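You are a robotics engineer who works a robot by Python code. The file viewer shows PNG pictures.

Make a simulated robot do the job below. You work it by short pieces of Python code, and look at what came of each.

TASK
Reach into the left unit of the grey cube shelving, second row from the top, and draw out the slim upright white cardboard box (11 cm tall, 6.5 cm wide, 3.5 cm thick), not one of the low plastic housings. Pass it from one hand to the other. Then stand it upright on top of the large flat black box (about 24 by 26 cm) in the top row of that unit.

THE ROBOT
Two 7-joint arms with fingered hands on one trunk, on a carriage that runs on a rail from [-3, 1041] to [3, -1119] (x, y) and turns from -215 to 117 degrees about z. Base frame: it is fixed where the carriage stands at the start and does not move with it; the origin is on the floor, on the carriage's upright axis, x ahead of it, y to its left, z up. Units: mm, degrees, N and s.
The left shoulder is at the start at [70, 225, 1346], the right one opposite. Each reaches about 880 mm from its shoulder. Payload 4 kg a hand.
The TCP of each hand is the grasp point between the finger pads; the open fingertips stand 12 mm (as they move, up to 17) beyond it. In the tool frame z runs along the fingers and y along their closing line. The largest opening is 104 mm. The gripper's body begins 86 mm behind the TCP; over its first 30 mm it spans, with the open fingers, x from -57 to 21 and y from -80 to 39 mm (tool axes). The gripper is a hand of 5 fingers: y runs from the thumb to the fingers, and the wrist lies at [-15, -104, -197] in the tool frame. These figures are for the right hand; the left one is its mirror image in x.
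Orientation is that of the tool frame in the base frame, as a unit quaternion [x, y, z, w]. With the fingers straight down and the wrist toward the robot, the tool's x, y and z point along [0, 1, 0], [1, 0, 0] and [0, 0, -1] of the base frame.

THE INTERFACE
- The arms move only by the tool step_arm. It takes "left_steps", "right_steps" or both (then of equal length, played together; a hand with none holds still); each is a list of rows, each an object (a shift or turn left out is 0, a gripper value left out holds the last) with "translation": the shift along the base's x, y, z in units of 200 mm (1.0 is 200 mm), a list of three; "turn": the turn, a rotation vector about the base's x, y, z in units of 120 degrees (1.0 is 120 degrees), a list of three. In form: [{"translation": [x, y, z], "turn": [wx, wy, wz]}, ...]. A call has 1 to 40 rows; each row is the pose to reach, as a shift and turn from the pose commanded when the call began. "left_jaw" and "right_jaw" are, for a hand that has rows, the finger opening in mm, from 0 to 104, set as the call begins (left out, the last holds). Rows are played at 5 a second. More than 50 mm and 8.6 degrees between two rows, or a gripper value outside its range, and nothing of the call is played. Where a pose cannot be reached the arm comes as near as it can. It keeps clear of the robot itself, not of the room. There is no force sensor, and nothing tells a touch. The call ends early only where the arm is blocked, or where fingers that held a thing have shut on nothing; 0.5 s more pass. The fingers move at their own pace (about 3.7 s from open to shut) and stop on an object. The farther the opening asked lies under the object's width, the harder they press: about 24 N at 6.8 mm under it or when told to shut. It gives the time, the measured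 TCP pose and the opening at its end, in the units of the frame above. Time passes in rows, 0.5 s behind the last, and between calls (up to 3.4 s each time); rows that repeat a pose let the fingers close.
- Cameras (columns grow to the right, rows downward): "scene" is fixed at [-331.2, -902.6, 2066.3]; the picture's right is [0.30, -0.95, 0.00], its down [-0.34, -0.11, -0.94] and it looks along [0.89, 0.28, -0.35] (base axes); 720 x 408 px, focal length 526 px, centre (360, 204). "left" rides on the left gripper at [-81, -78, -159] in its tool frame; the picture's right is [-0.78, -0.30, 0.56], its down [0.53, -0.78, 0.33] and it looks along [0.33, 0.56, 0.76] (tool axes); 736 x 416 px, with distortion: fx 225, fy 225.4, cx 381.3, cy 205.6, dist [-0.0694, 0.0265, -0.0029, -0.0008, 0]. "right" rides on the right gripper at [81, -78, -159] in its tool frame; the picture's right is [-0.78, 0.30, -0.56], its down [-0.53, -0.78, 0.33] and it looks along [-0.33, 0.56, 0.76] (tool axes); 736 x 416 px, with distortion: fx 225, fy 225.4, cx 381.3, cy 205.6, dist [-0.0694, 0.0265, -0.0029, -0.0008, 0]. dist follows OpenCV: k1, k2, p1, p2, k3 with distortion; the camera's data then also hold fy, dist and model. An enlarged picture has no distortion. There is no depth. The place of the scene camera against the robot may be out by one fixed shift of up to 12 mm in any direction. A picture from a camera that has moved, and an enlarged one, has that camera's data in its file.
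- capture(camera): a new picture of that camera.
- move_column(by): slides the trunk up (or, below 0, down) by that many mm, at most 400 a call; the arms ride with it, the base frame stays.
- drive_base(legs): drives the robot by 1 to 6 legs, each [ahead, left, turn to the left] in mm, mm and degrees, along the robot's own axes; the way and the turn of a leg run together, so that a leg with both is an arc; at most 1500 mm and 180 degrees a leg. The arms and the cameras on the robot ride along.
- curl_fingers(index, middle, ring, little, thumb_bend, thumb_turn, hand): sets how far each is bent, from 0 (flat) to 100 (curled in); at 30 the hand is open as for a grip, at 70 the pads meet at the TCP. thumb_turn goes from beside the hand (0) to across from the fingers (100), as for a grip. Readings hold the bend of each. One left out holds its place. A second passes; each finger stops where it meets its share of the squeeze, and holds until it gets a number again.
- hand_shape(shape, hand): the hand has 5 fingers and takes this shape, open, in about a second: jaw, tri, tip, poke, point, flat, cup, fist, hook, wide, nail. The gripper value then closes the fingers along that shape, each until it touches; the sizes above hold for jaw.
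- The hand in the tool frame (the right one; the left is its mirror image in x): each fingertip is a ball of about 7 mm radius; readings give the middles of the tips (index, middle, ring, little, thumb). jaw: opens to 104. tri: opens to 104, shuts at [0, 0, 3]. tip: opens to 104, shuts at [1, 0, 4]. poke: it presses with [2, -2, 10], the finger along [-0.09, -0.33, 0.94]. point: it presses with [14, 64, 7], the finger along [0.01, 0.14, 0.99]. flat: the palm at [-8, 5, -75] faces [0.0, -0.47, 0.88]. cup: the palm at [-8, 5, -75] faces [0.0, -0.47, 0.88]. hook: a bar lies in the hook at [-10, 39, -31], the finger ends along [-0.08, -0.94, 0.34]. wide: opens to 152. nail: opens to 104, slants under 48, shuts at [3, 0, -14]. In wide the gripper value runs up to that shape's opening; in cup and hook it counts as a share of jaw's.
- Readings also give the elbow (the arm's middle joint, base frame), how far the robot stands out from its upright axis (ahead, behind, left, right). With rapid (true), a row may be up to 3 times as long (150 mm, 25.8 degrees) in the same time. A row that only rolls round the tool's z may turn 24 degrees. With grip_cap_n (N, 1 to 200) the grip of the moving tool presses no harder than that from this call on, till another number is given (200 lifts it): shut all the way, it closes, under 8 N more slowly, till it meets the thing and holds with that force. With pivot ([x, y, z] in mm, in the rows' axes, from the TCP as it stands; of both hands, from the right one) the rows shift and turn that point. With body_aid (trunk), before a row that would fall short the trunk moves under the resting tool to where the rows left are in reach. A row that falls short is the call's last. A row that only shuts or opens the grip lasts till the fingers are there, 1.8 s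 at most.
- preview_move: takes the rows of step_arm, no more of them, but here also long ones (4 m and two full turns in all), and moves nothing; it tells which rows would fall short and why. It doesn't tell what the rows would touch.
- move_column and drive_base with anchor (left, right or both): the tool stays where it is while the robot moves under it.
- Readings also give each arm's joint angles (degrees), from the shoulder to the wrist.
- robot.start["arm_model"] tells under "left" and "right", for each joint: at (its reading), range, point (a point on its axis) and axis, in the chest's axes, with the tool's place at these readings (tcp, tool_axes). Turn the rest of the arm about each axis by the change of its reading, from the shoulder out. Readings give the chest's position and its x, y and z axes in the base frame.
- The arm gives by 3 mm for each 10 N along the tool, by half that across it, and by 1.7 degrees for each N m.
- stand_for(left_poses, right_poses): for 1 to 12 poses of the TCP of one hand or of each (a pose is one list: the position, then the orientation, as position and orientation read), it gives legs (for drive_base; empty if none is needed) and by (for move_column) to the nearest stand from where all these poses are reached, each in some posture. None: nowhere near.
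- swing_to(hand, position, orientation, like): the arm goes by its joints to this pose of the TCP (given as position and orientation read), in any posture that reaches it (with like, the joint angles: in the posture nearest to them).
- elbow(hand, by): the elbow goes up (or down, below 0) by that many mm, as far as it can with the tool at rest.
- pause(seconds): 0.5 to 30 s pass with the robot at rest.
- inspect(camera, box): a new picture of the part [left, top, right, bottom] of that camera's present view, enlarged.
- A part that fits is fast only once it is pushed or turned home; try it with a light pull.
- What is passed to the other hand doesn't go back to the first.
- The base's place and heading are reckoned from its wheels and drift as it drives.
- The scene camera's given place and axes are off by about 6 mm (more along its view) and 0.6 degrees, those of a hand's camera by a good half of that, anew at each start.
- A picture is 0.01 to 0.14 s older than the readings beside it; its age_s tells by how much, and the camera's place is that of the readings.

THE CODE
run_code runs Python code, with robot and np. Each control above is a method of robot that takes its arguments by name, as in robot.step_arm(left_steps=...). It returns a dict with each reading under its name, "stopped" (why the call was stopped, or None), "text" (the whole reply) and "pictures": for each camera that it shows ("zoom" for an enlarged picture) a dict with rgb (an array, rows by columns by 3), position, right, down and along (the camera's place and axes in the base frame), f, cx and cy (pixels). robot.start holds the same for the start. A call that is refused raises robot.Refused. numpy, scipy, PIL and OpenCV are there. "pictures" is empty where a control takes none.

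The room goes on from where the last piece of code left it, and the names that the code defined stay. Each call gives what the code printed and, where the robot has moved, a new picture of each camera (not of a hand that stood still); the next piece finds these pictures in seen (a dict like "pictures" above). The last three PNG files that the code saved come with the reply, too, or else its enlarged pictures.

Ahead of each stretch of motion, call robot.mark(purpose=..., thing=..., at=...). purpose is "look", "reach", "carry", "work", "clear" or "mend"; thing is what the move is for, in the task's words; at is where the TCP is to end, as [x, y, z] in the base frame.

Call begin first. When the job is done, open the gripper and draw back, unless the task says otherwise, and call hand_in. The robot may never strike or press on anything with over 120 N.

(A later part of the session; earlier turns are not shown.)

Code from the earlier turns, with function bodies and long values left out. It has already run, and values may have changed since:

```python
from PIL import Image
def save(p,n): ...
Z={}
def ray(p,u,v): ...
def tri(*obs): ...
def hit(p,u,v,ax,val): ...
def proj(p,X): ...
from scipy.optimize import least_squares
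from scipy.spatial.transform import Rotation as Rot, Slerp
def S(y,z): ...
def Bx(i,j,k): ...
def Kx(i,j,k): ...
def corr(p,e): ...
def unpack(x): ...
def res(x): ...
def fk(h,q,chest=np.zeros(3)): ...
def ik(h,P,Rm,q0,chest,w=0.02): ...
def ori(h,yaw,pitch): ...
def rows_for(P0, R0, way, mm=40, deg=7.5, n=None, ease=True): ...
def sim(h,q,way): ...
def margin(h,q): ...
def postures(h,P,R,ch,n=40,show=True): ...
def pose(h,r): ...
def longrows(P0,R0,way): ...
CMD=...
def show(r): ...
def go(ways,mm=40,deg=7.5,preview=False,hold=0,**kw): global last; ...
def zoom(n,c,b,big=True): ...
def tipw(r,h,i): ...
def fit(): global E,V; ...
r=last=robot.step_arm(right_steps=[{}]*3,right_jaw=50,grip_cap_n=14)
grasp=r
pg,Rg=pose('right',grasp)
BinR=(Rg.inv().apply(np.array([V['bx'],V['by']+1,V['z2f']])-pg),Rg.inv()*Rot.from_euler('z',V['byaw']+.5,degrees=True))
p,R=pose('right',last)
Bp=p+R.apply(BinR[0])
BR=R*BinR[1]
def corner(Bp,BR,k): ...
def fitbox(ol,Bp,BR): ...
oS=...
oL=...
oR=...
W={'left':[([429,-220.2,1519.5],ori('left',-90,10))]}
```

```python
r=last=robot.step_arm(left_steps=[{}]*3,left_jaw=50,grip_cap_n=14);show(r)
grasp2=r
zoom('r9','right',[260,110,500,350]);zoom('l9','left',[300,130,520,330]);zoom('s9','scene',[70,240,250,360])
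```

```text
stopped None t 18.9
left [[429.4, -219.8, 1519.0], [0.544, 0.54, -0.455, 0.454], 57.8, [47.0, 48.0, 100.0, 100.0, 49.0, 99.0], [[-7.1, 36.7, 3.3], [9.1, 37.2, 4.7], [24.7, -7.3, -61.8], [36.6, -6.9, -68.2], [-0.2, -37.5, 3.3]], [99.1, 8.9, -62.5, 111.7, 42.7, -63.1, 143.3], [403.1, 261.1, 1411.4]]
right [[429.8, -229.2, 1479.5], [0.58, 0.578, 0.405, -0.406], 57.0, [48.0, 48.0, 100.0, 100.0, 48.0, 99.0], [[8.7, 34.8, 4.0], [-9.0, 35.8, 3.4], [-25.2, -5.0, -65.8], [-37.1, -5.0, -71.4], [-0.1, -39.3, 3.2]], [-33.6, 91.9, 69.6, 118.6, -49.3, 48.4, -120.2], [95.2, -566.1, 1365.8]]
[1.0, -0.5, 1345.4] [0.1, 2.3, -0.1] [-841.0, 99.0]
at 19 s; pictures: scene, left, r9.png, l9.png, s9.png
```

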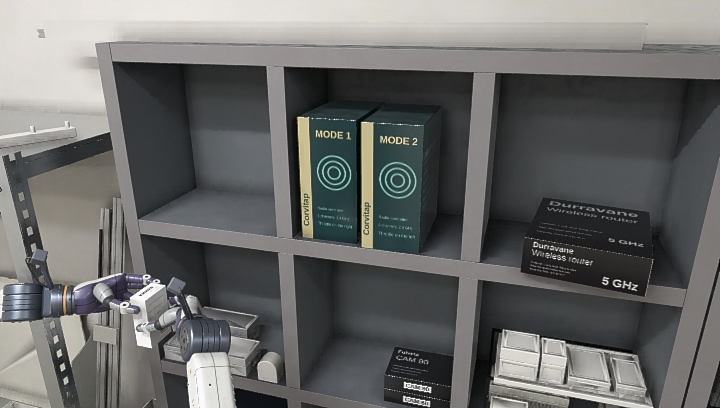

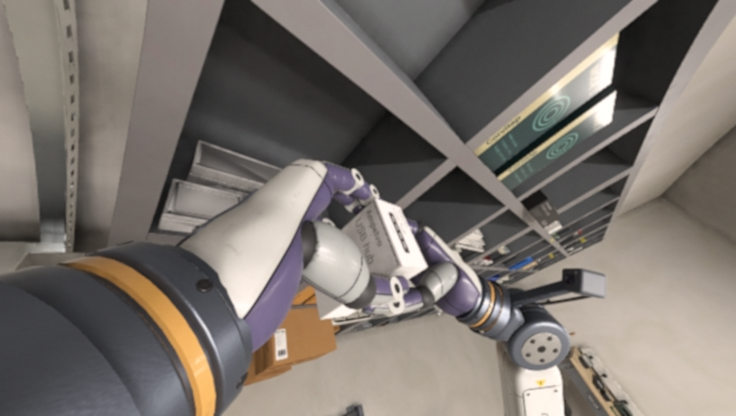

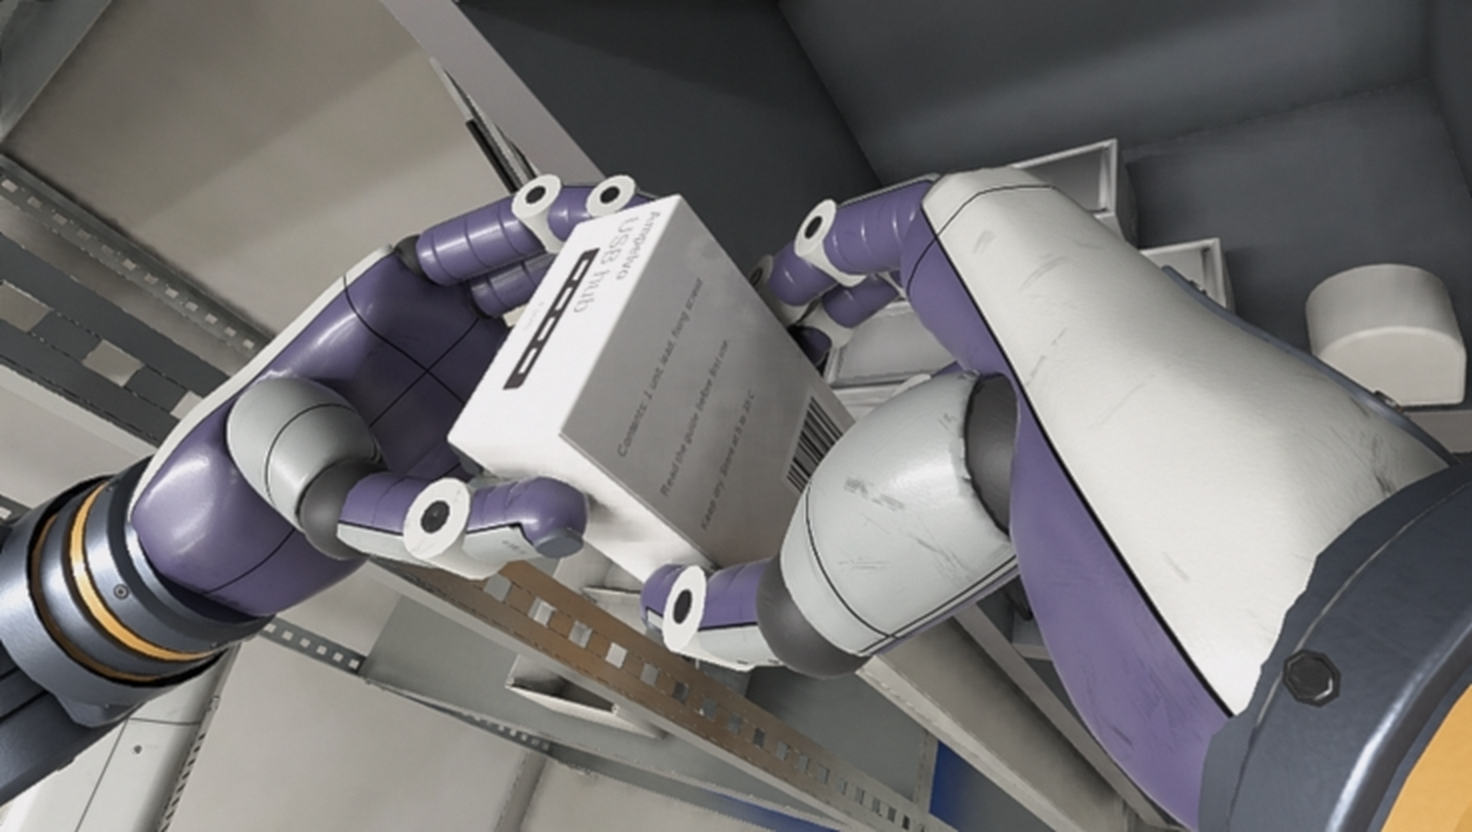

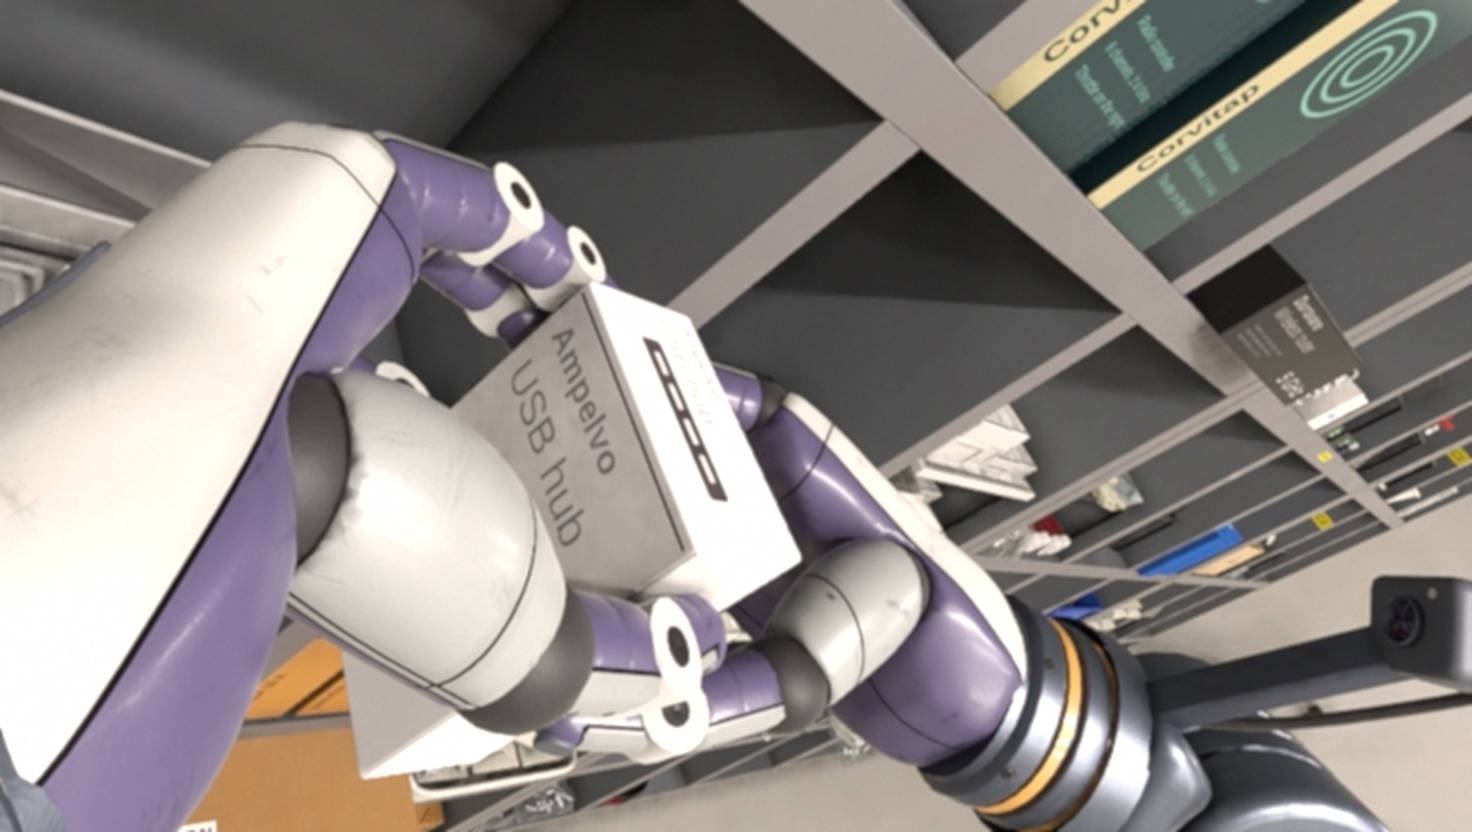

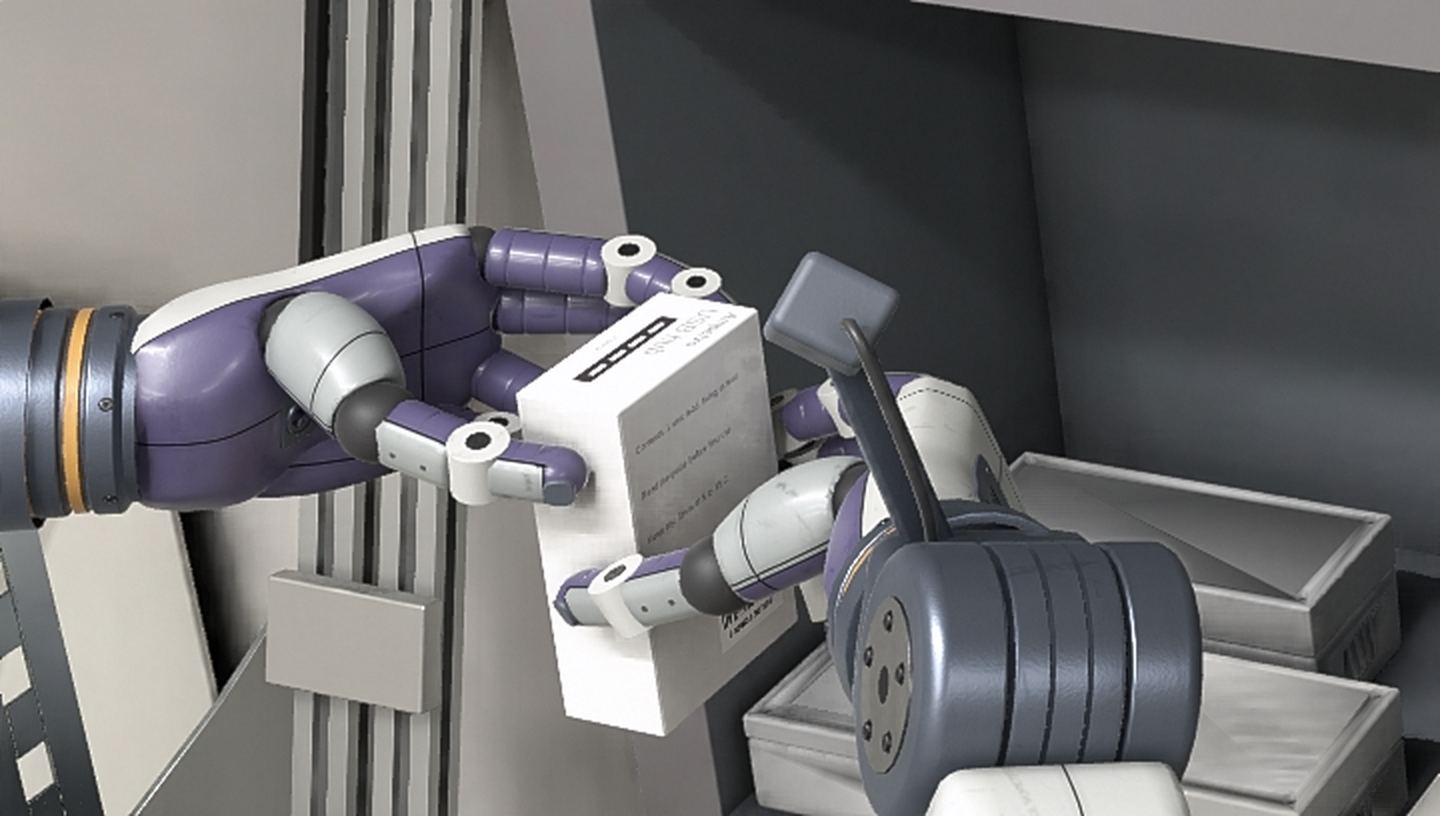

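```python
W={'right':[([429,-285,1477],ori('right',90,20)),([400,-380,1440],ori('right',85,20))]}
if go(W,mm=30,preview=True):
    robot.mark(purpose='clear',thing='slim upright white cardboard box, now in the left hand',at=[400,-380,1440])
    r=robot.step_arm(right_steps=[{}],right_jaw=92);print(r['right_finger_gap'],r['left_finger_gap'],r['stopped'])
    if r['right_finger_gap']>78: r=go(W,mm=30)
    zoom('r10','right',[220,110,460,350]);zoom('l10','left',[300,130,520,330]);zoom('s10','scene',[70,240,250,360])
```

```text
8 every row is in reach
right fingertips at the last pose, as now bent (base frame): [[435.0, -376.0, 1447.0], [435.0, -382.0, 1430.0], [389.0, -450.0, 1439.0], [388.0, -458.0, 1429.0], [361.0, -374.0, 1439.0]]
92.3 58.2 None
stopped None t 22.6
left [[429.7, -219.7, 1518.7], [0.544, 0.541, -0.454, 0.454], 58.2, [47.0, 47.0, 100.0, 100.0, 49.0, 100.0], [[-7.1, 36.7, 3.3], [9.1, 37.2, 4.7], [25.6, -3.7, -65.1], [35.9, -6.6, -69.9], [0.0, -35.9, 3.2]], [99.0, 9.0, -62.6, 111.8, 42.6, -63.1, 143.4], [403.1, 261.1, 1411.4]]
right [[400.6, -378.9, 1440.1], [0.602, 0.554, 0.425, -0.388], 92.3, [34.0, 35.0, 95.0, 96.0, 35.0, 98.0], [[9.4, 53.6, 3.8], [-8.0, 53.7, 3.9], [-25.3, -6.5, -55.2], [-36.7, -7.6, -62.1], [-0.3, -54.4, 2.9]], [-35.8, 74.8, 75.2, 107.9, -47.0, 68.1, -136.1], [30.7, -558.9, 1289.8]]
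[0.2, -0.6, 1347.0] [0.1, 2.3, -0.1] [-841.0, 99.0]
right err [0.6 1.1 0.1] [ 0.2 -0.2  0.1]
at 23 s; pictures: scene, right, r10.png, l10.png, s10.png
```

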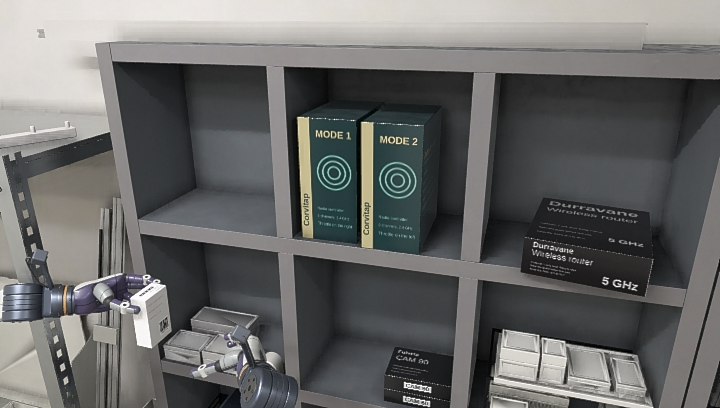

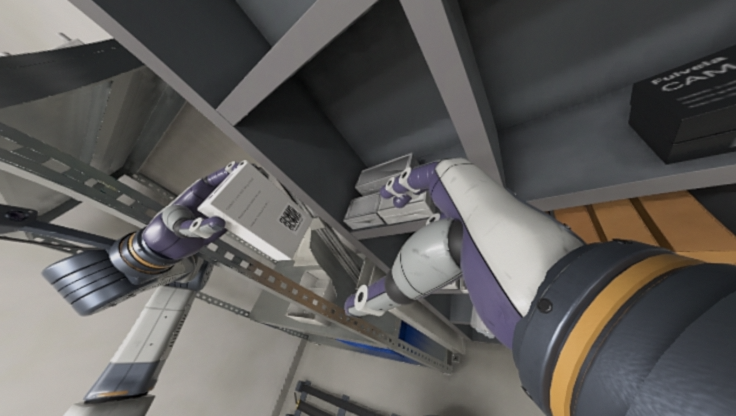

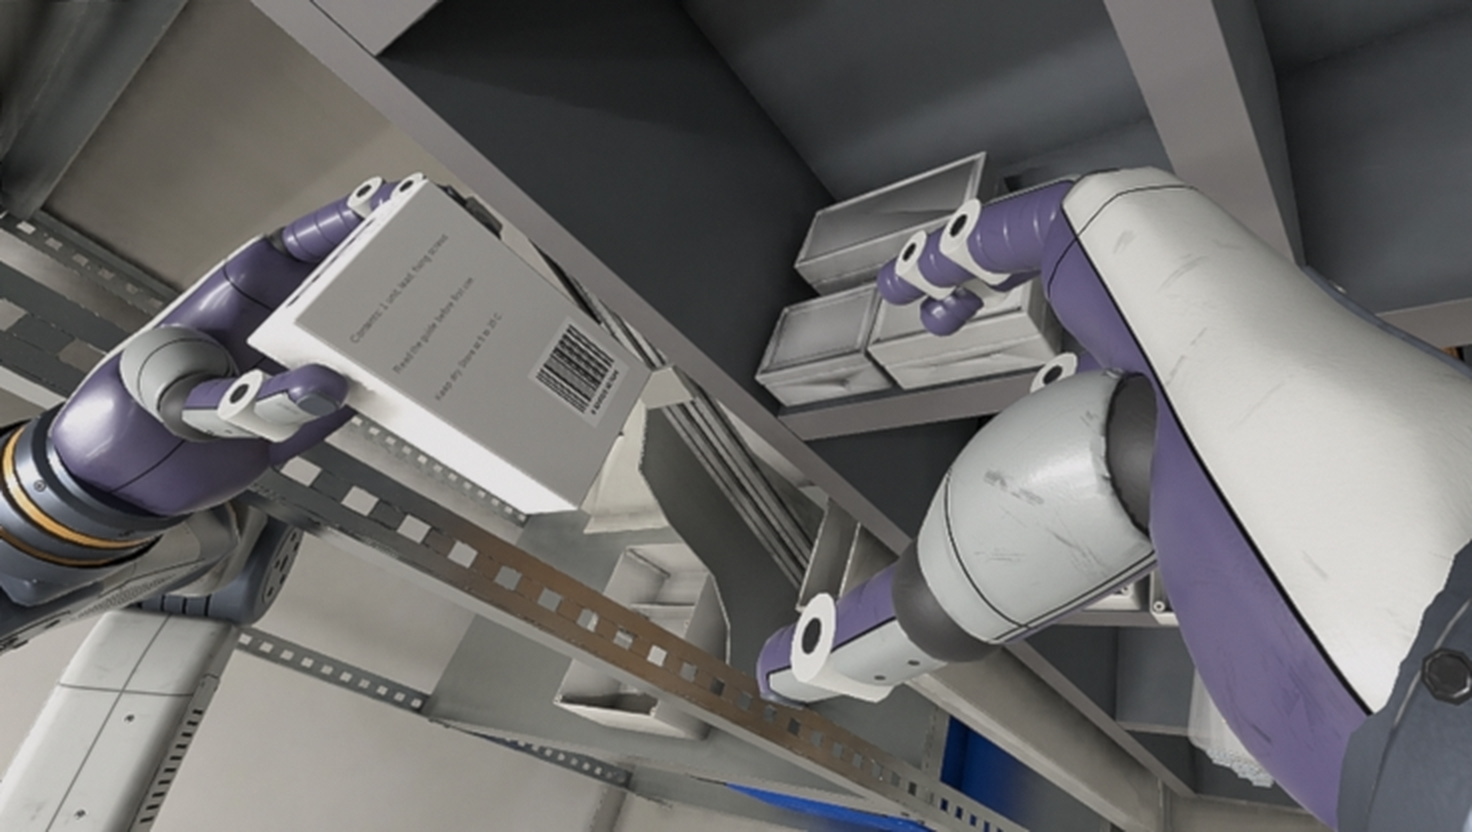

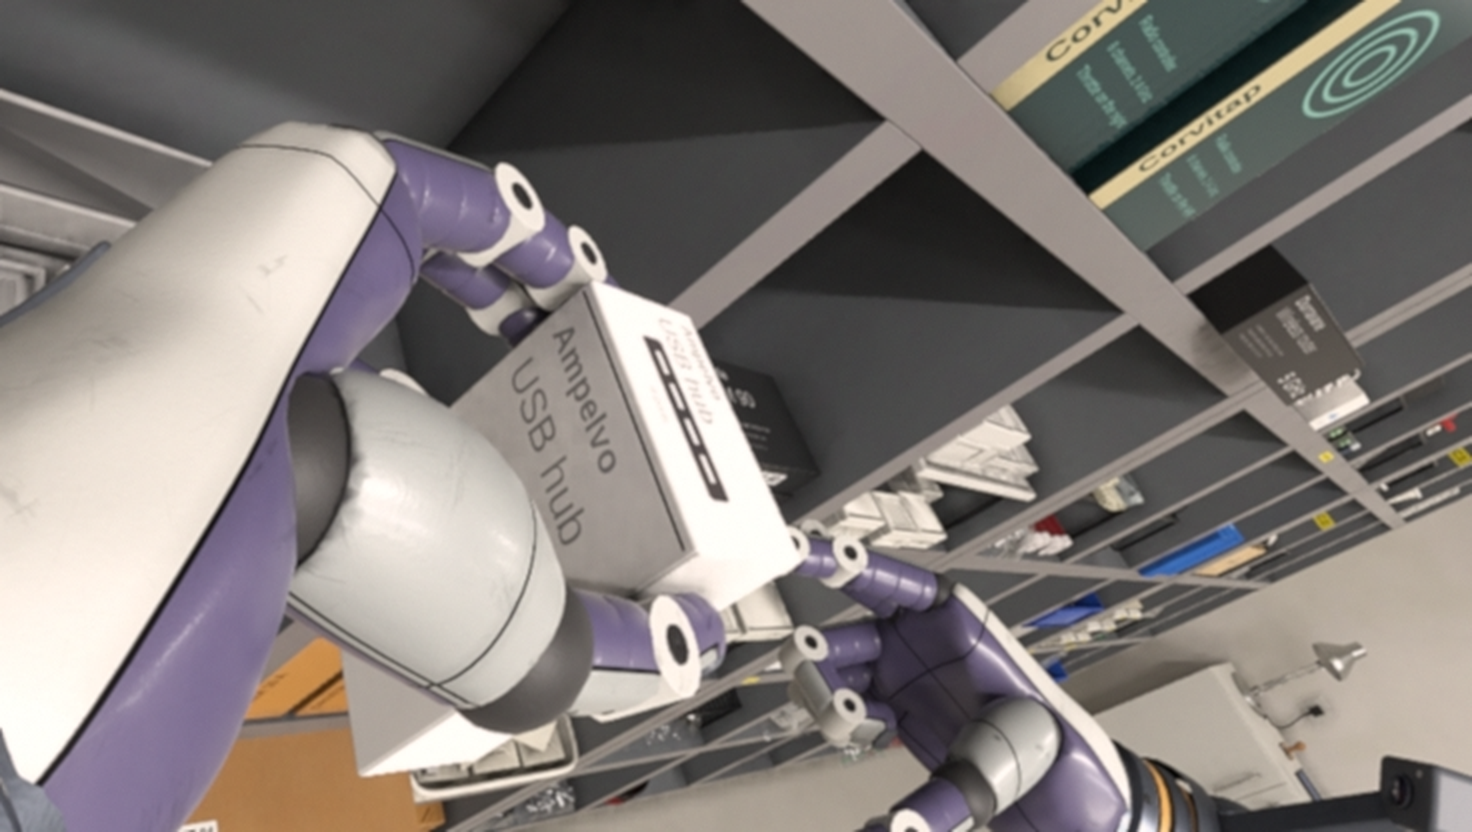

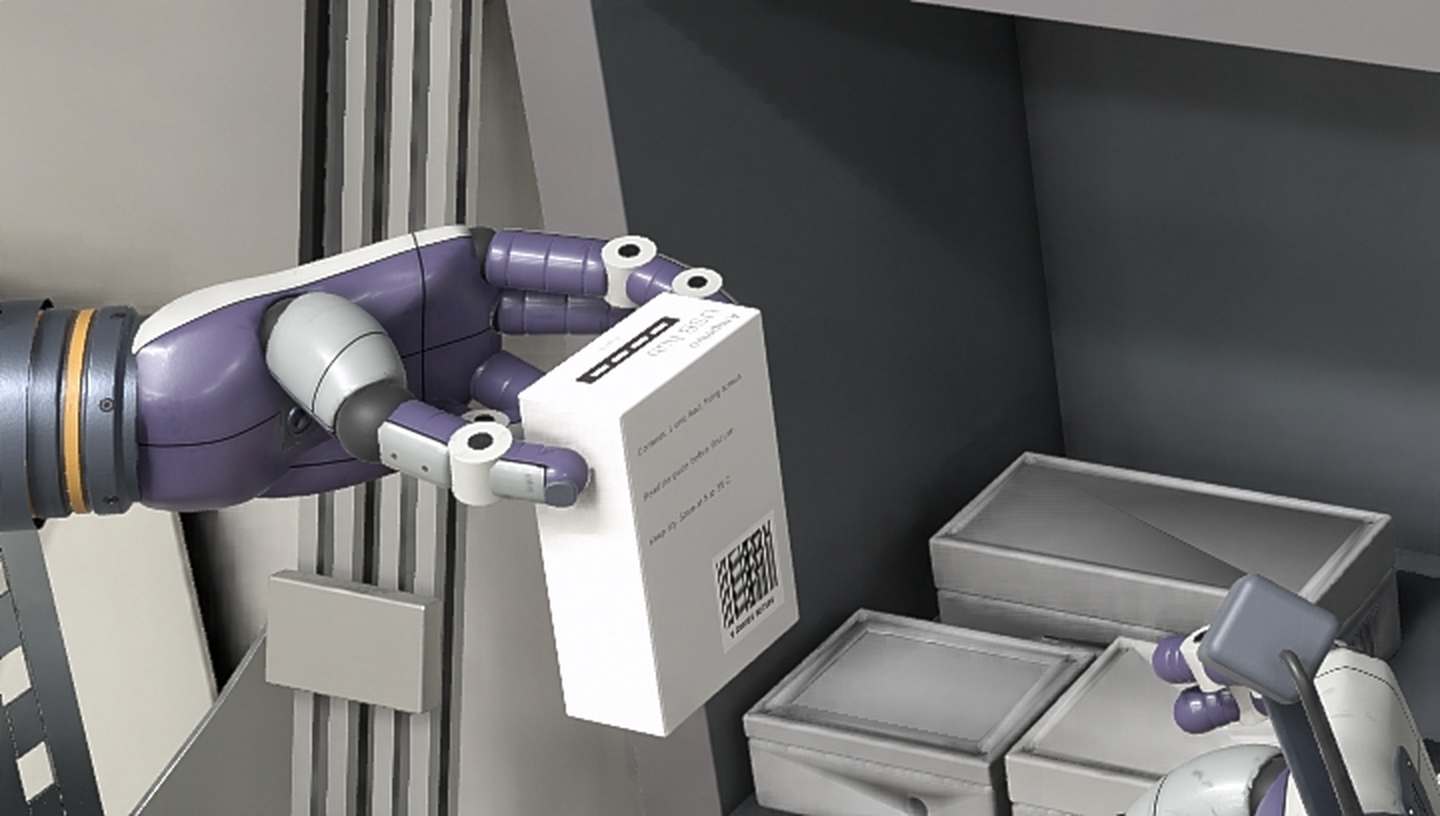

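```python
oS=[('scene','s10',518,395,(1,1,1)),('scene','s10',620,416,(-1,1,1)),('scene','s10',664,291,(1,-1,1)),('scene','s10',761,308,(-1,-1,1)),('scene','s10',566,714,(1,1,0)),('scene','s10',665,737,(-1,1,0)),('scene','s10',800,619,(-1,-1,0))]
oL=[('left','l10',591,280,(1,-1,1)),('left','l10',688,315,(-1,-1,1)),('left','l10',803,562,(-1,1,1)),('left','l10',694,550,(1,1,1)),('left','l10',361,776,(1,1,0))]
oR=[('right','r10',294,321,(-1,1,1)),('right','r10',427,178,(-1,-1,1)),('right','r10',246,341,(1,1,1)),('right','r10',579,509,(-1,1,0)),('right','r10',652,372,(-1,-1,0)),('right','r10',526,514,(1,1,0))]
for o in (oS,oL,oR): fitbox(o,Bp,BR)
Bp2,BR2=fitbox(oS+oL+oR,Bp,BR)
pl,Rl=pose('left',last);BinL=(Rl.inv().apply(Bp2-pl),Rl.inv()*BR2)
for yaw in (-10,-20):
  for dz in (0,-80):
    wayL=[([480,30,1795+dz],ori('left',yaw-5,10)),([672,46,1785+dz],ori('left',yaw,10)),([672,46,1769+dz],ori('left',yaw,10))]
    print(yaw,dz,robot.preview_move(left_steps=longrows(*CMD['left'],wayL))['text'])
ch=np.array([0,0,1346.])
q=sim('left',np.array(last['left_joint angles']),[([480,30,1795],ori('left',-20,10)),([672,46,1785],ori('left',-12,10))])
```

```text
box [ 425.1 -221.9 1430.6] [ 0.3 -1.3 90.3] top [ 425.7 -224.4 1539.5] res [ 0.1 -0.  -0.2 -0.3  0.1 -0.2  0.2  0.5  0.3  0.5 -0.1  0.2 -0.3 -0.6]
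box [ 428.9 -226.4 1429.5] [ 0.8  0.1 88.7] top [ 430.4 -226.2 1538.3] res [-0.3 -1.   0.7  0.6 -1.2 -0.3  0.5  0.4  0.3  0.3]
box [ 425.8 -221.4 1429.6] [ 0.8 -1.1 91.4] top [ 427.2 -223.5 1538.5] res [-0.6 -0.2  0.8 -0.   0.2  0.7  0.1 -0.1 -0.3 -0.7 -0.4  0.2]
box [ 426.6 -222.4 1430.4] [ 0.9 -0.5 89.6] top [ 428.3 -223.3 1539.2] res [ 1.4 -2.6  0.3 -3.3  2.5 -1.3  1.8 -1.   2.3 -1.   1.2 -1.5  2.2 -1.  -2.6 -0.3 -1.3  1.2 -0.9  2.9  1.   4.8 -4.4  6.3 -2.5 -1.6  0.8 -1.9  0.4 -1.7 -0.8
 -1.1  0.7 -1.9 -0.1 -1.8]
-10 0 every row is in reach
left fingertips at the last pose, as now bent (base frame): [[684.0, 82.0, 1776.0], [681.0, 82.0, 1760.0], [604.0, 54.0, 1756.0], [597.0, 53.0, 1745.0], [669.0, 9.0, 1769.0]]
-10 -80 every row is in reach
left fingertips at the last pose, as now bent (base frame): [[684.0, 82.0, 1696.0], [681.0, 82.0, 1680.0], [604.0, 54.0, 1676.0], [597.0, 53.0, 1665.0], [669.0, 9.0, 1689.0]]
-20 0 every row is in reach
left fingertips at the last pose, as now bent (base frame): [[690.0, 79.0, 1776.0], [687.0, 80.0, 1760.0], [607.0, 66.0, 1756.0], [599.0, 66.0, 1745.0], [662.0, 10.0, 1769.0]]
-20 -80 every row is in reach
left fingertips at the last pose, as now bent (base frame): [[690.0, 79.0, 1696.0], [687.0, 80.0, 1680.0], [607.0, 66.0, 1676.0], [599.0, 66.0, 1665.0], [662.0, 10.0, 1689.0]]
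left 0 [ 429.2 -205.7 1534.5] [101.2  10.  -61.2 112.3  44.2 -66.2 144.2] 0.0 elb [ 399.6  266.6 1421.1]
left 4 [ 438.   -77.4 1686.4] [123.   16.  -53.  103.3  56.5 -91.9 144.7] 0.0 elb [ 341.1  303.2 1536.7]
left 8 [ 462.7   11.  1782.2] [ 139.3   12.9  -59.9   82.4   52.2 -107.3  140.1] 0.0 elb [ 281.   284.2 1606.7]
left 12 [ 530.7   39.4 1794.4] [ 141.3    6.7  -70.1   66.4   43.9 -107.5  138.9] 0.0 elb [ 277.4  245.7 1615.4]
left 16 [ 672.   46. 1785.] [136.1  -7.2 -76.6  31.   37.5 -86.3 132.1] 0.0 elb [ 298.9  162.9 1590.4]
at 23 s; pictures: scene
```

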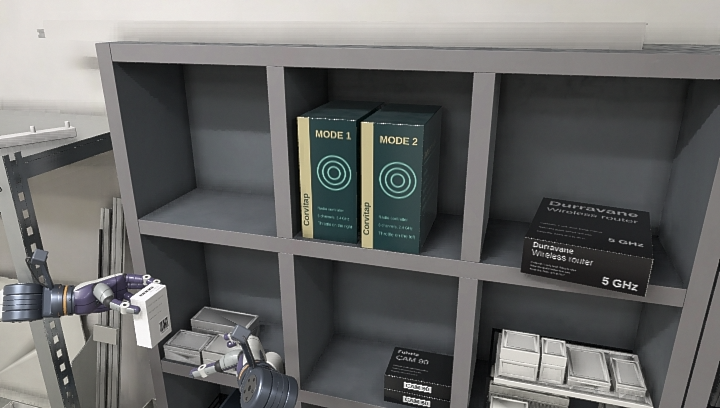

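```python
robot.mark(purpose='carry',thing='slim upright white cardboard box, onto the large flat black box',at=[672,-1045,1770])
before=last
r=last=robot.drive_base(legs=[[0,-1100,0]]);show(r);print(r['text'][:400])
```

```text
stopped stopped in leg 1: the robot was blocked (the scanner: something stands in an arm's way); the commanded pose is now the measured one t 25.7
left [[429.6, -237.5, 1518.6], [0.544, 0.541, -0.454, 0.454], 58.2, [47.0, 47.0, 100.0, 100.0, 49.0, 100.0], [[-7.1, 36.7, 3.3], [9.1, 37.2, 4.7], [25.6, -3.7, -65.1], [35.9, -6.6, -69.9], [0.0, -35.9, 3.2]], [99.0, 9.0, -62.6, 111.8, 42.6, -63.1, 143.4], [403.3, 238.9, 1407.1]]
right [[399.0, -399.0, 1439.7], [0.603, 0.555, 0.423, -0.387], 92.3, [34.0, 35.0, 95.0, 96.0, 35.0, 98.0], [[9.4, 53.6, 3.8], [-8.0, 53.7, 3.9], [-25.3, -6.5, -55.2], [-36.7, -7.6, -62.1], [-0.3, -54.4, 2.9]], [-35.8, 74.8, 75.3, 107.9, -46.9, 68.2, -136.0], [34.3, -577.5, 1287.2]]
[0.2, -17.6, 1347.1] [-1.6, -19.4, -0.1] [-842.0, 98.0]
t: 25.7
left_position: [429.6, -237.5, 1518.6]
left_orientation: [0.544, 0.541, -0.454, 0.454]
left_finger_gap: 58.2
left_shape: tri
left_bend: [47.0, 47.0, 100.0, 100.0, 49.0, 100.0]
left_fingertips: [[-7.1, 36.7, 3.3], [9.1, 37.2, 4.7], [25.6, -3.7, -65.1], [35.9, -6.6, -69.9], [0.0, -35.9, 3.2]]
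left_joint angles: [99.0, 9.0, -62.6, 111.8, 42.6, -63.1, 143.4]
left_elbow: [403.3, 238.9, 1407.1]
at 26 s; pictures: scene, right, left
```

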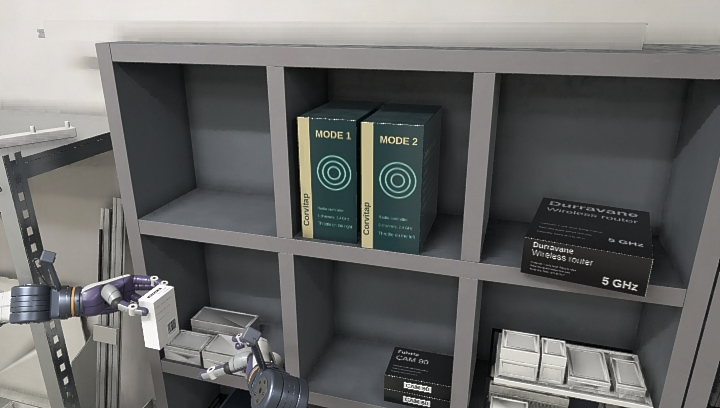

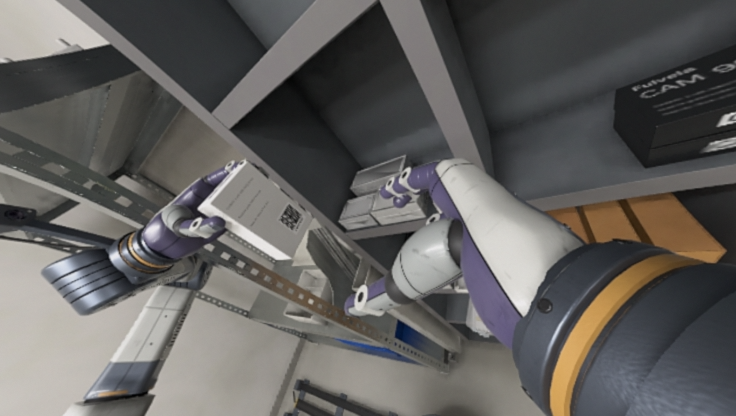

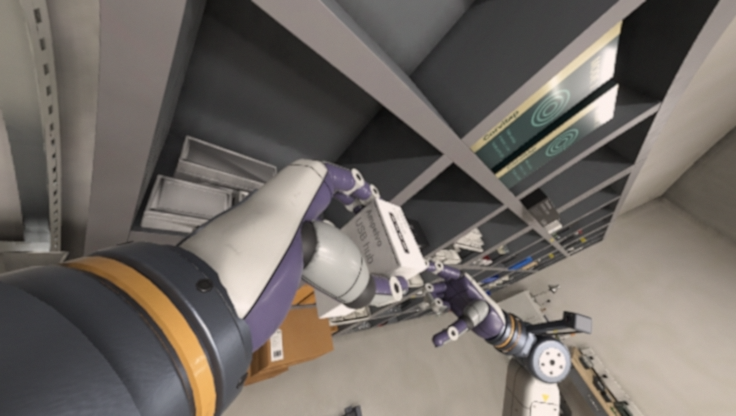

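```python
print(last['text'][400:])
for h in ('left','right'): CMD[h]=pose(h,last)
zoom('r11','right',[0,60,480,400]);zoom('s11','scene',[0,110,200,408])
Z['l0']=robot.start['pictures']['left'];Z['r0']=robot.start['pictures']['right']
Image.fromarray(Z['l0']['rgb']).resize((1472,832),Image.LANCZOS).save('l0.png')
for n,c in (('r11','right'),('s11','scene')): print(n,'elbow px',2*proj(corr(Z[n],E[c]),last['left_elbow']))
```

```text
right_position: [399.0, -399.0, 1439.7]
right_orientation: [0.603, 0.555, 0.423, -0.387]
right_finger_gap: 92.3
right_shape: tri
right_bend: [34.0, 35.0, 95.0, 96.0, 35.0, 98.0]
right_fingertips: [[9.4, 53.6, 3.8], [-8.0, 53.7, 3.9], [-25.3, -6.5, -55.2], [-36.7, -7.6, -62.1], [-0.3, -54.4, 2.9]]
right_joint angles: [-35.8, 74.8, 75.3, 107.9, -46.9, 68.2, -136.0]
right_elbow: [34.3, -577.5, 1287.2]
trunk travel left (down, up): [-842.0, 98.0]
robot x, y, heading: [-1.6, -19.4, -0.1]
stands out: [498.0, 228.0, 1280.0, 1320.0]
chest position: [0.2, -17.6, 1347.1]
chest axes: [[1.0, 0.0, -0.0001], [0.0, 1.0, 0.0], [0.0001, 0.0, 1.0]]
stopped in leg 1: the robot was blocked (the scanner: something stands in an arm's way); the commanded pose is now the measured one
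r11 elbow px [590.2 507.4]
s11 elbow px [-53.9 567.3]
at 26 s; pictures: r11.png, s11.png, l0.png
```

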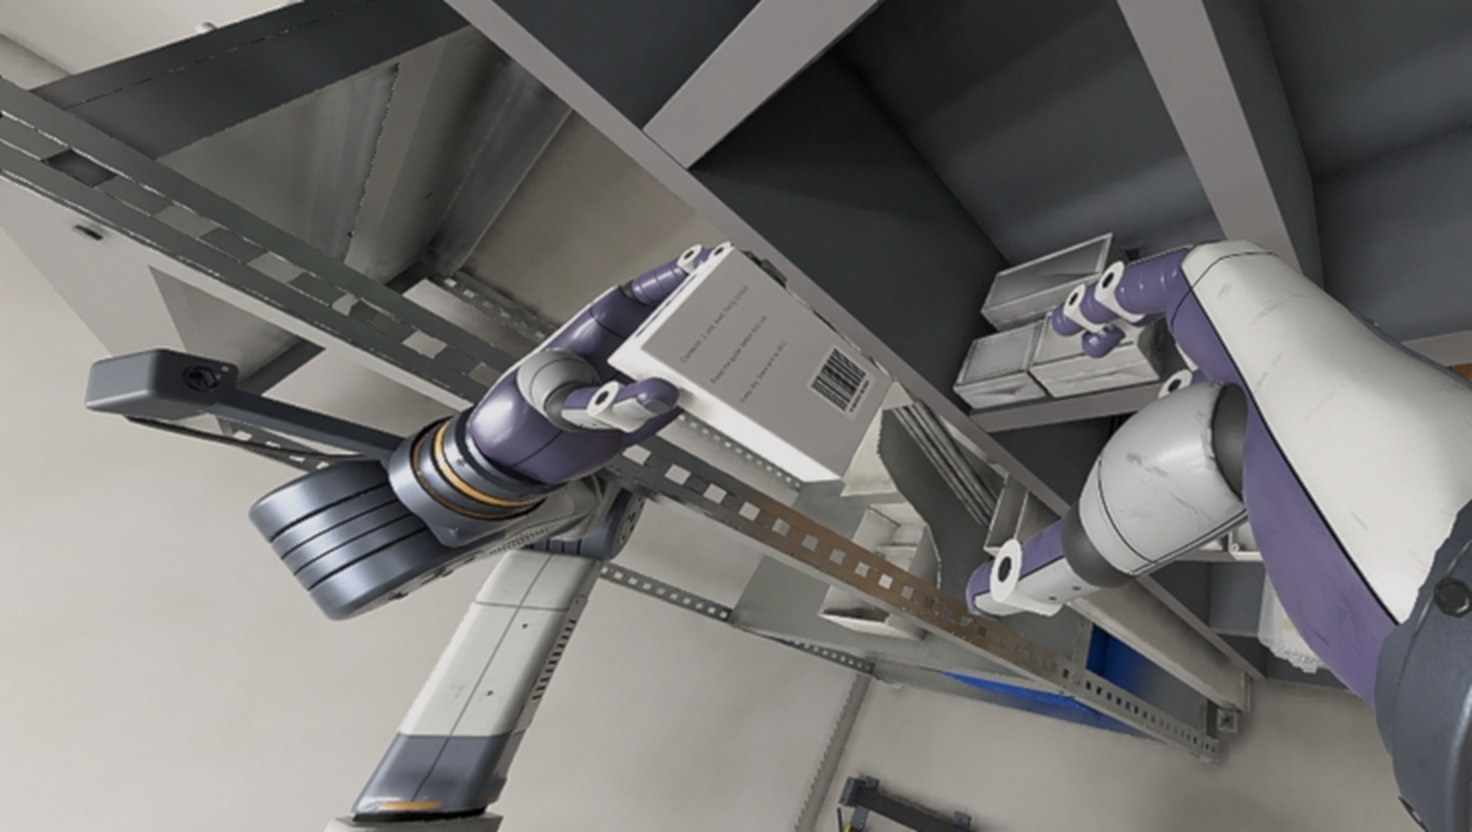

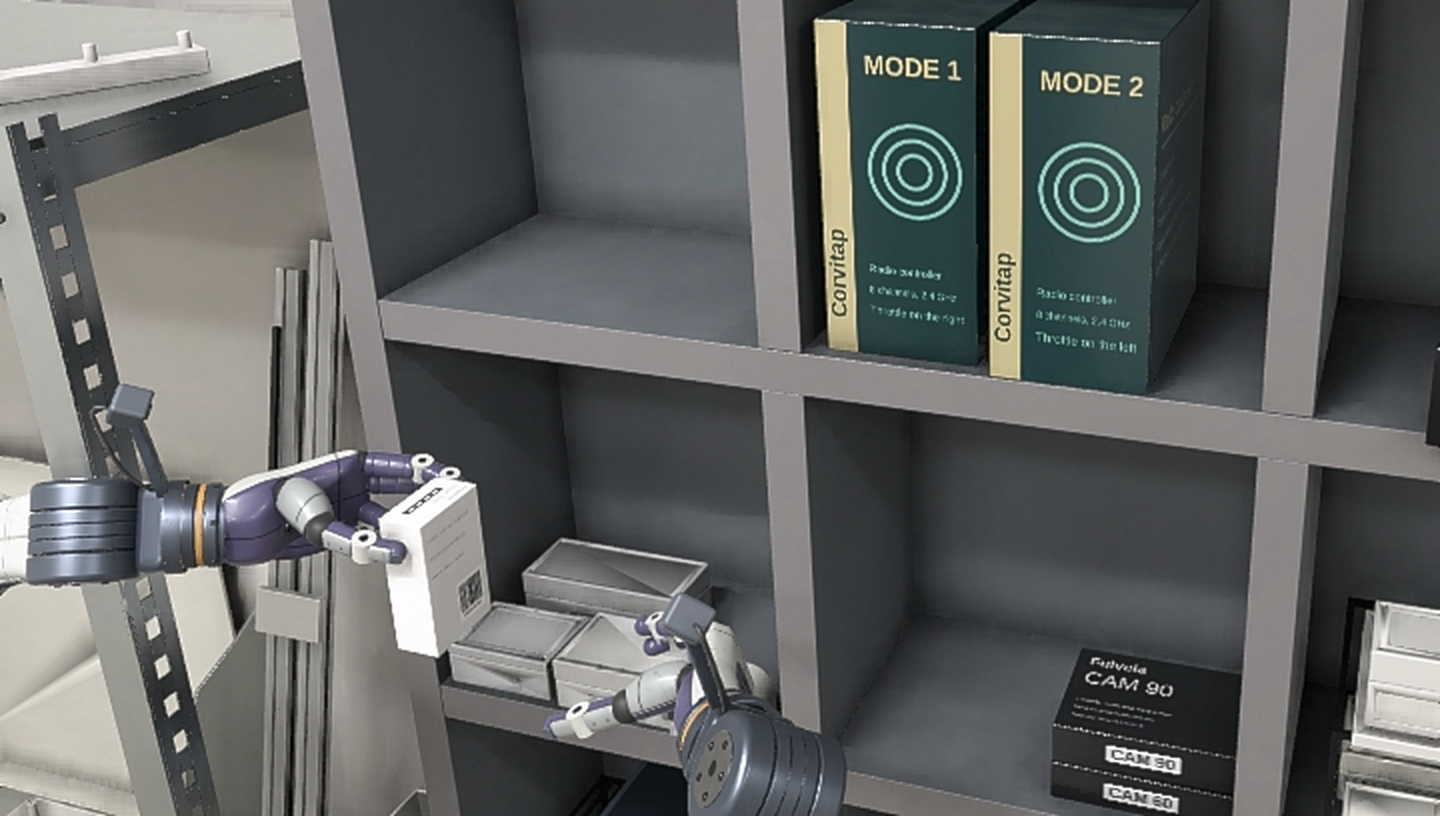

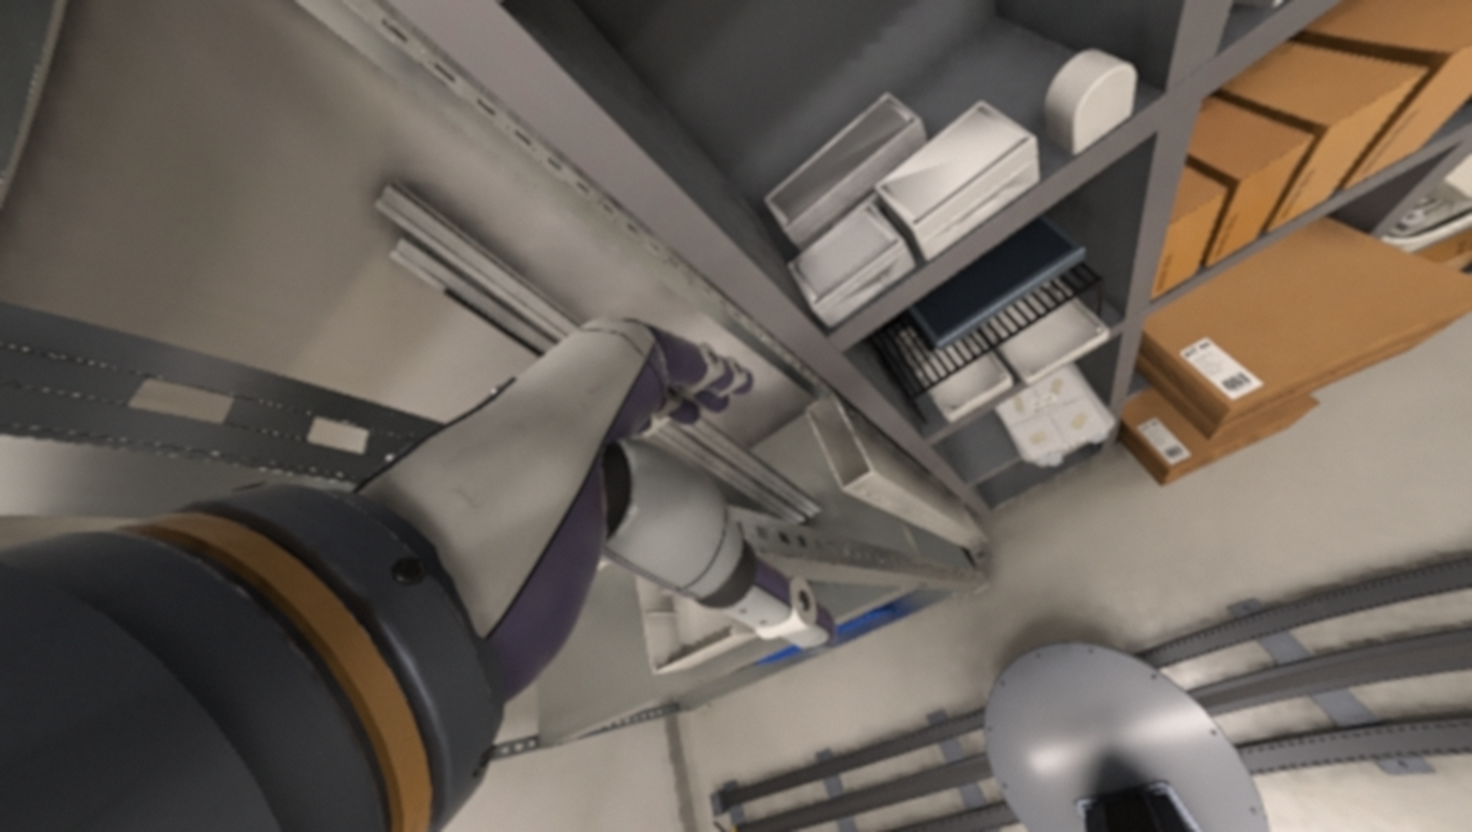

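```python
def vline(ol):
    A=[];b=[]
    for c,n,u,v in ol:
        o,d=ray(corr(Z[n],E[c]),u/2,v/2);nn=np.array([-d[1],d[0]]);nn/=np.linalg.norm(nn);A.append(nn);b.append(nn@o[:2])
    x=np.linalg.lstsq(np.array(A),np.array(b),rcond=None)[0];return x,np.array(A)@x-b
print('corner',vline([('scene','s11',8,125),('scene','s11',88,470),('scene','s11',178,800),('left','l0',0,432),('left','l0',355,487),('right','r11',0,170),('right','r11',700,512)]))
print('rear',vline([('scene','s11',55,115),('scene','s11',218,800),('left','l0',0,303),('left','l0',440,420),('right','r11',160,160),('right','r11',760,497)]))
print('far',vline([('scene','s11',55,470),('scene','s11',145,810),('left','l0',0,515),('right','r11',200,295)]))
chn=np.array(last['chest position']);qn=np.array(last['left_joint angles']);print(fk('left',qn,chn)[2])
```

```text
corner (array([412.9,  57.6]), array([-0.9, -4.2,  1.6,  3. ,  1.4,  0.9, -1.9]))
rear (array([448.6,  50.6]), array([-3.8, -1.9,  2.1,  3.4,  3.8, -3.6]))
far (array([406.6,  88.1]), array([-1.7,  0.1,  2.5, -0.9]))
[[  70.2  137.4 1347.1]
 [  70.2  207.4 1347.1]
 [ 169.6  223.3 1362.9]
 [ 403.2  243.  1409.2]
 [ 390.9  150.1 1455. ]
 [ 325.2  -39.8 1538.7]
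 [ 358.2  -83.1 1531.1]]
at 26 s; pictures: none, as the robot has not moved
```

```python
def dpost(P):
    P=np.atleast_2d(P);dx=np.maximum(np.maximum(408-P[:,0],P[:,0]-450),0);dy=np.maximum(np.maximum(50-P[:,1],P[:,1]-92),0);return np.hypot(dx,dy).min()
def simc(q,way,ch):
    p,R,_=fk('left',q,ch);_,PP,RR=rows_for(p,Rot.from_matrix(R),way,30,6)
    for i,(P,r) in enumerate(zip([p]+list(PP),[Rot.from_matrix(R)]+list(RR))):
        q,e=ik('left',P,r.as_matrix(),q,ch);pts=fk('left',q,ch)[2]
        fa=np.r_[np.linspace(pts[3],pts[4],10),np.linspace(pts[4],pts[5],20)]
        hand=P+r.apply([[0,70,-20],[0,50,-80],[0,-20,-140]])
        print(i,P,q,round(e,1),'elb',pts[3],'forearm',round(dpost(fa)),'hand',round(dpost(hand)))
    return q
wayL=[([380,-205,1570],ori('left',-85,10)),([410,-90,1795],ori('left',-30,10))]
q=simc(qn,wayL,chn)
print(robot.preview_move(left_steps=longrows(*CMD['left'],wayL+[([520,25,1795],ori('left',-18,10)),([670,35,1785],ori('left',-15,10)),([670,35,1768],ori('left',-15,10))]))['text'])
```

```text
0 [ 429.4 -236.8 1519.2] [ 99.    9.  -62.6 111.8  42.6 -63.1 143.4] 0.0 elb [ 403.2  243.  1409.2] forearm 35 hand 149
1 [ 421.6 -233.  1525. ] [100.    9.  -61.9 112.9  43.1 -65.  144.5] 0.0 elb [ 401.9  243.3 1415.3] forearm 41 hand 146
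2 [ 404.4 -224.8 1537.6] [102.4   9.  -60.4 115.   44.3 -69.2 146.7] 0.0 elb [ 398.7  243.4 1429.5] forearm 53 hand 140
3 [ 385.8 -213.9 1555.1] [105.7   9.  -58.3 116.7  46.6 -73.9 148.9] 0.0 elb [ 393.2  243.6 1448.7] forearm 68 hand 137
4 [ 380.  -202.9 1573.7] [108.7   9.2 -56.6 116.5  48.9 -77.5 149.9] 0.0 elb [ 387.1  245.2 1466.1] forearm 78 hand 133
5 [ 380.  -191.8 1593. ] [112.9   8.6 -55.8 115.2  50.  -83.4 152.2] 0.0 elb [ 377.7  241.9 1489.3] forearm 88 hand 133
6 [ 380.3 -180.7 1612.8] [117.1   7.9 -55.1 113.2  51.4 -88.8 153.8] 0.0 elb [ 366.7  238.1 1511.8] forearm 97 hand 136
7 [ 380.9 -169.6 1633.2] [121.2   7.2 -54.7 110.5  52.7 -93.8 154.9] 0.0 elb [ 354.3  233.7 1533. ] forearm 106 hand 128
8 [ 382.  -158.5 1654. ] [125.3   6.4 -54.6 107.1  53.8 -98.3 155.3] 0.0 elb [ 340.8  228.9 1552.7] forearm 115 hand 117
9 [ 383.9 -147.4 1675.5] [ 129.2    5.5  -54.7  103.    54.6 -102.3  155.1] 0.0 elb [ 326.4  223.7 1570.9] forearm 125 hand 107
10 [ 386.5 -136.2 1697.5] [ 133.     4.6  -55.2   98.3   55.  -105.8  154.3] 0.0 elb [ 311.2  218.  1587.5] forearm 135 hand 98
11 [ 390.2 -125.  1720.2] [ 136.7    3.5  -56.1   92.9   55.  -108.6  152.8] 0.0 elb [ 295.5  211.5 1602.5] forearm 145 hand 91
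12 [ 395.1 -113.7 1743.6] [ 140.3    2.2  -57.4   86.7   54.5 -110.8  150.8] 0.0 elb [ 279.2  203.8 1616. ] forearm 154 hand 84
13 [ 401.4 -102.4 1767.7] [ 143.9    0.7  -59.    79.6   53.6 -112.3  148.1] 0.0 elb [ 262.4  194.2 1627.9] forearm 163 hand 78
14 [ 407.   -94.  1786.2] [ 146.5   -0.8  -60.6   73.6   52.6 -112.8  145.7] 0.0 elb [ 249.5  185.3 1635.8] forearm 170 hand 73
15 [ 410.  -90. 1795.] [ 147.7   -1.6  -61.4   70.5   52.1 -112.9  144.4] 0.0 elb [ 243.4  180.4 1639.1] forearm 174 hand 70
every row is in reach
left fingertips at the last pose, as now bent (base frame): [[684.0, 69.0, 1776.0], [681.0, 70.0, 1759.0], [602.0, 48.0, 1755.0], [595.0, 48.0, 1744.0], [663.0, -2.0, 1768.0]]
at 26 s; pictures: scene
```

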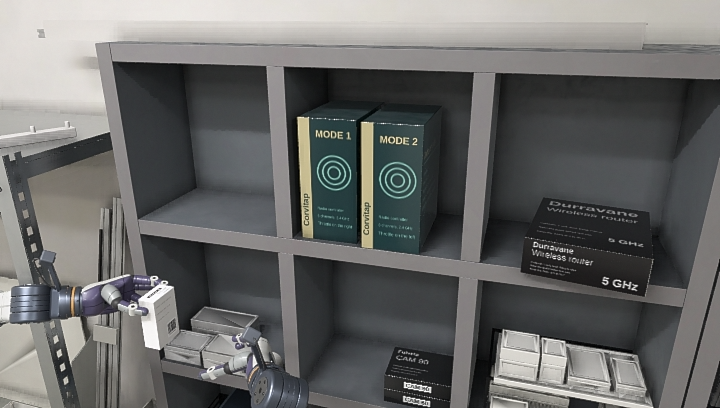

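```python
W={'left':[([380,-208,1565],ori('left',-86,10)),([410,-105,1795],ori('left',-32,10))]}
if go(W,mm=28,deg=6,preview=True):
    robot.mark(purpose='carry',thing='slim upright white cardboard box, up to the top row',at=[410,-105,1795])
    r=go(W,mm=28,deg=6)
    zoom('l12','left',[300,130,520,330],big=False)
```

```text
15 every row is in reach
left fingertips at the last pose, as now bent (base frame): [[434.0, -77.0, 1803.0], [431.0, -75.0, 1786.0], [349.0, -73.0, 1782.0], [342.0, -71.0, 1771.0], [392.0, -139.0, 1795.0]]
stopped None t 29.4
left [[410.2, -104.3, 1795.2], [0.211, 0.736, -0.177, 0.618], 58.2, [47.0, 47.0, 100.0, 100.0, 49.0, 99.0], [[-7.1, 36.7, 3.3], [9.1, 37.2, 4.7], [25.6, -3.7, -65.1], [35.9, -6.6, -69.9], [0.0, -35.9, 3.2]], [152.2, -0.7, -68.4, 69.2, 60.6, -106.7, 147.3], [220.4, 182.2, 1651.7]]
right [[399.1, -398.8, 1439.8], [0.603, 0.555, 0.423, -0.387], 92.3, [34.0, 35.0, 95.0, 96.0, 35.0, 98.0], [[9.4, 53.6, 3.8], [-8.0, 53.7, 3.9], [-25.3, -6.5, -55.2], [-36.7, -7.6, -62.1], [-0.3, -54.4, 2.9]], [-35.8, 74.9, 75.3, 107.8, -46.9, 68.2, -136.0], [34.3, -577.5, 1287.2]]
[0.2, -17.5, 1346.8] [-1.6, -19.4, -0.1] [-842.0, 98.0]
left err [0.2 0.7 0.2] [-0. -0.  0.]
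at 29 s; pictures: scene, left, l12.png
```

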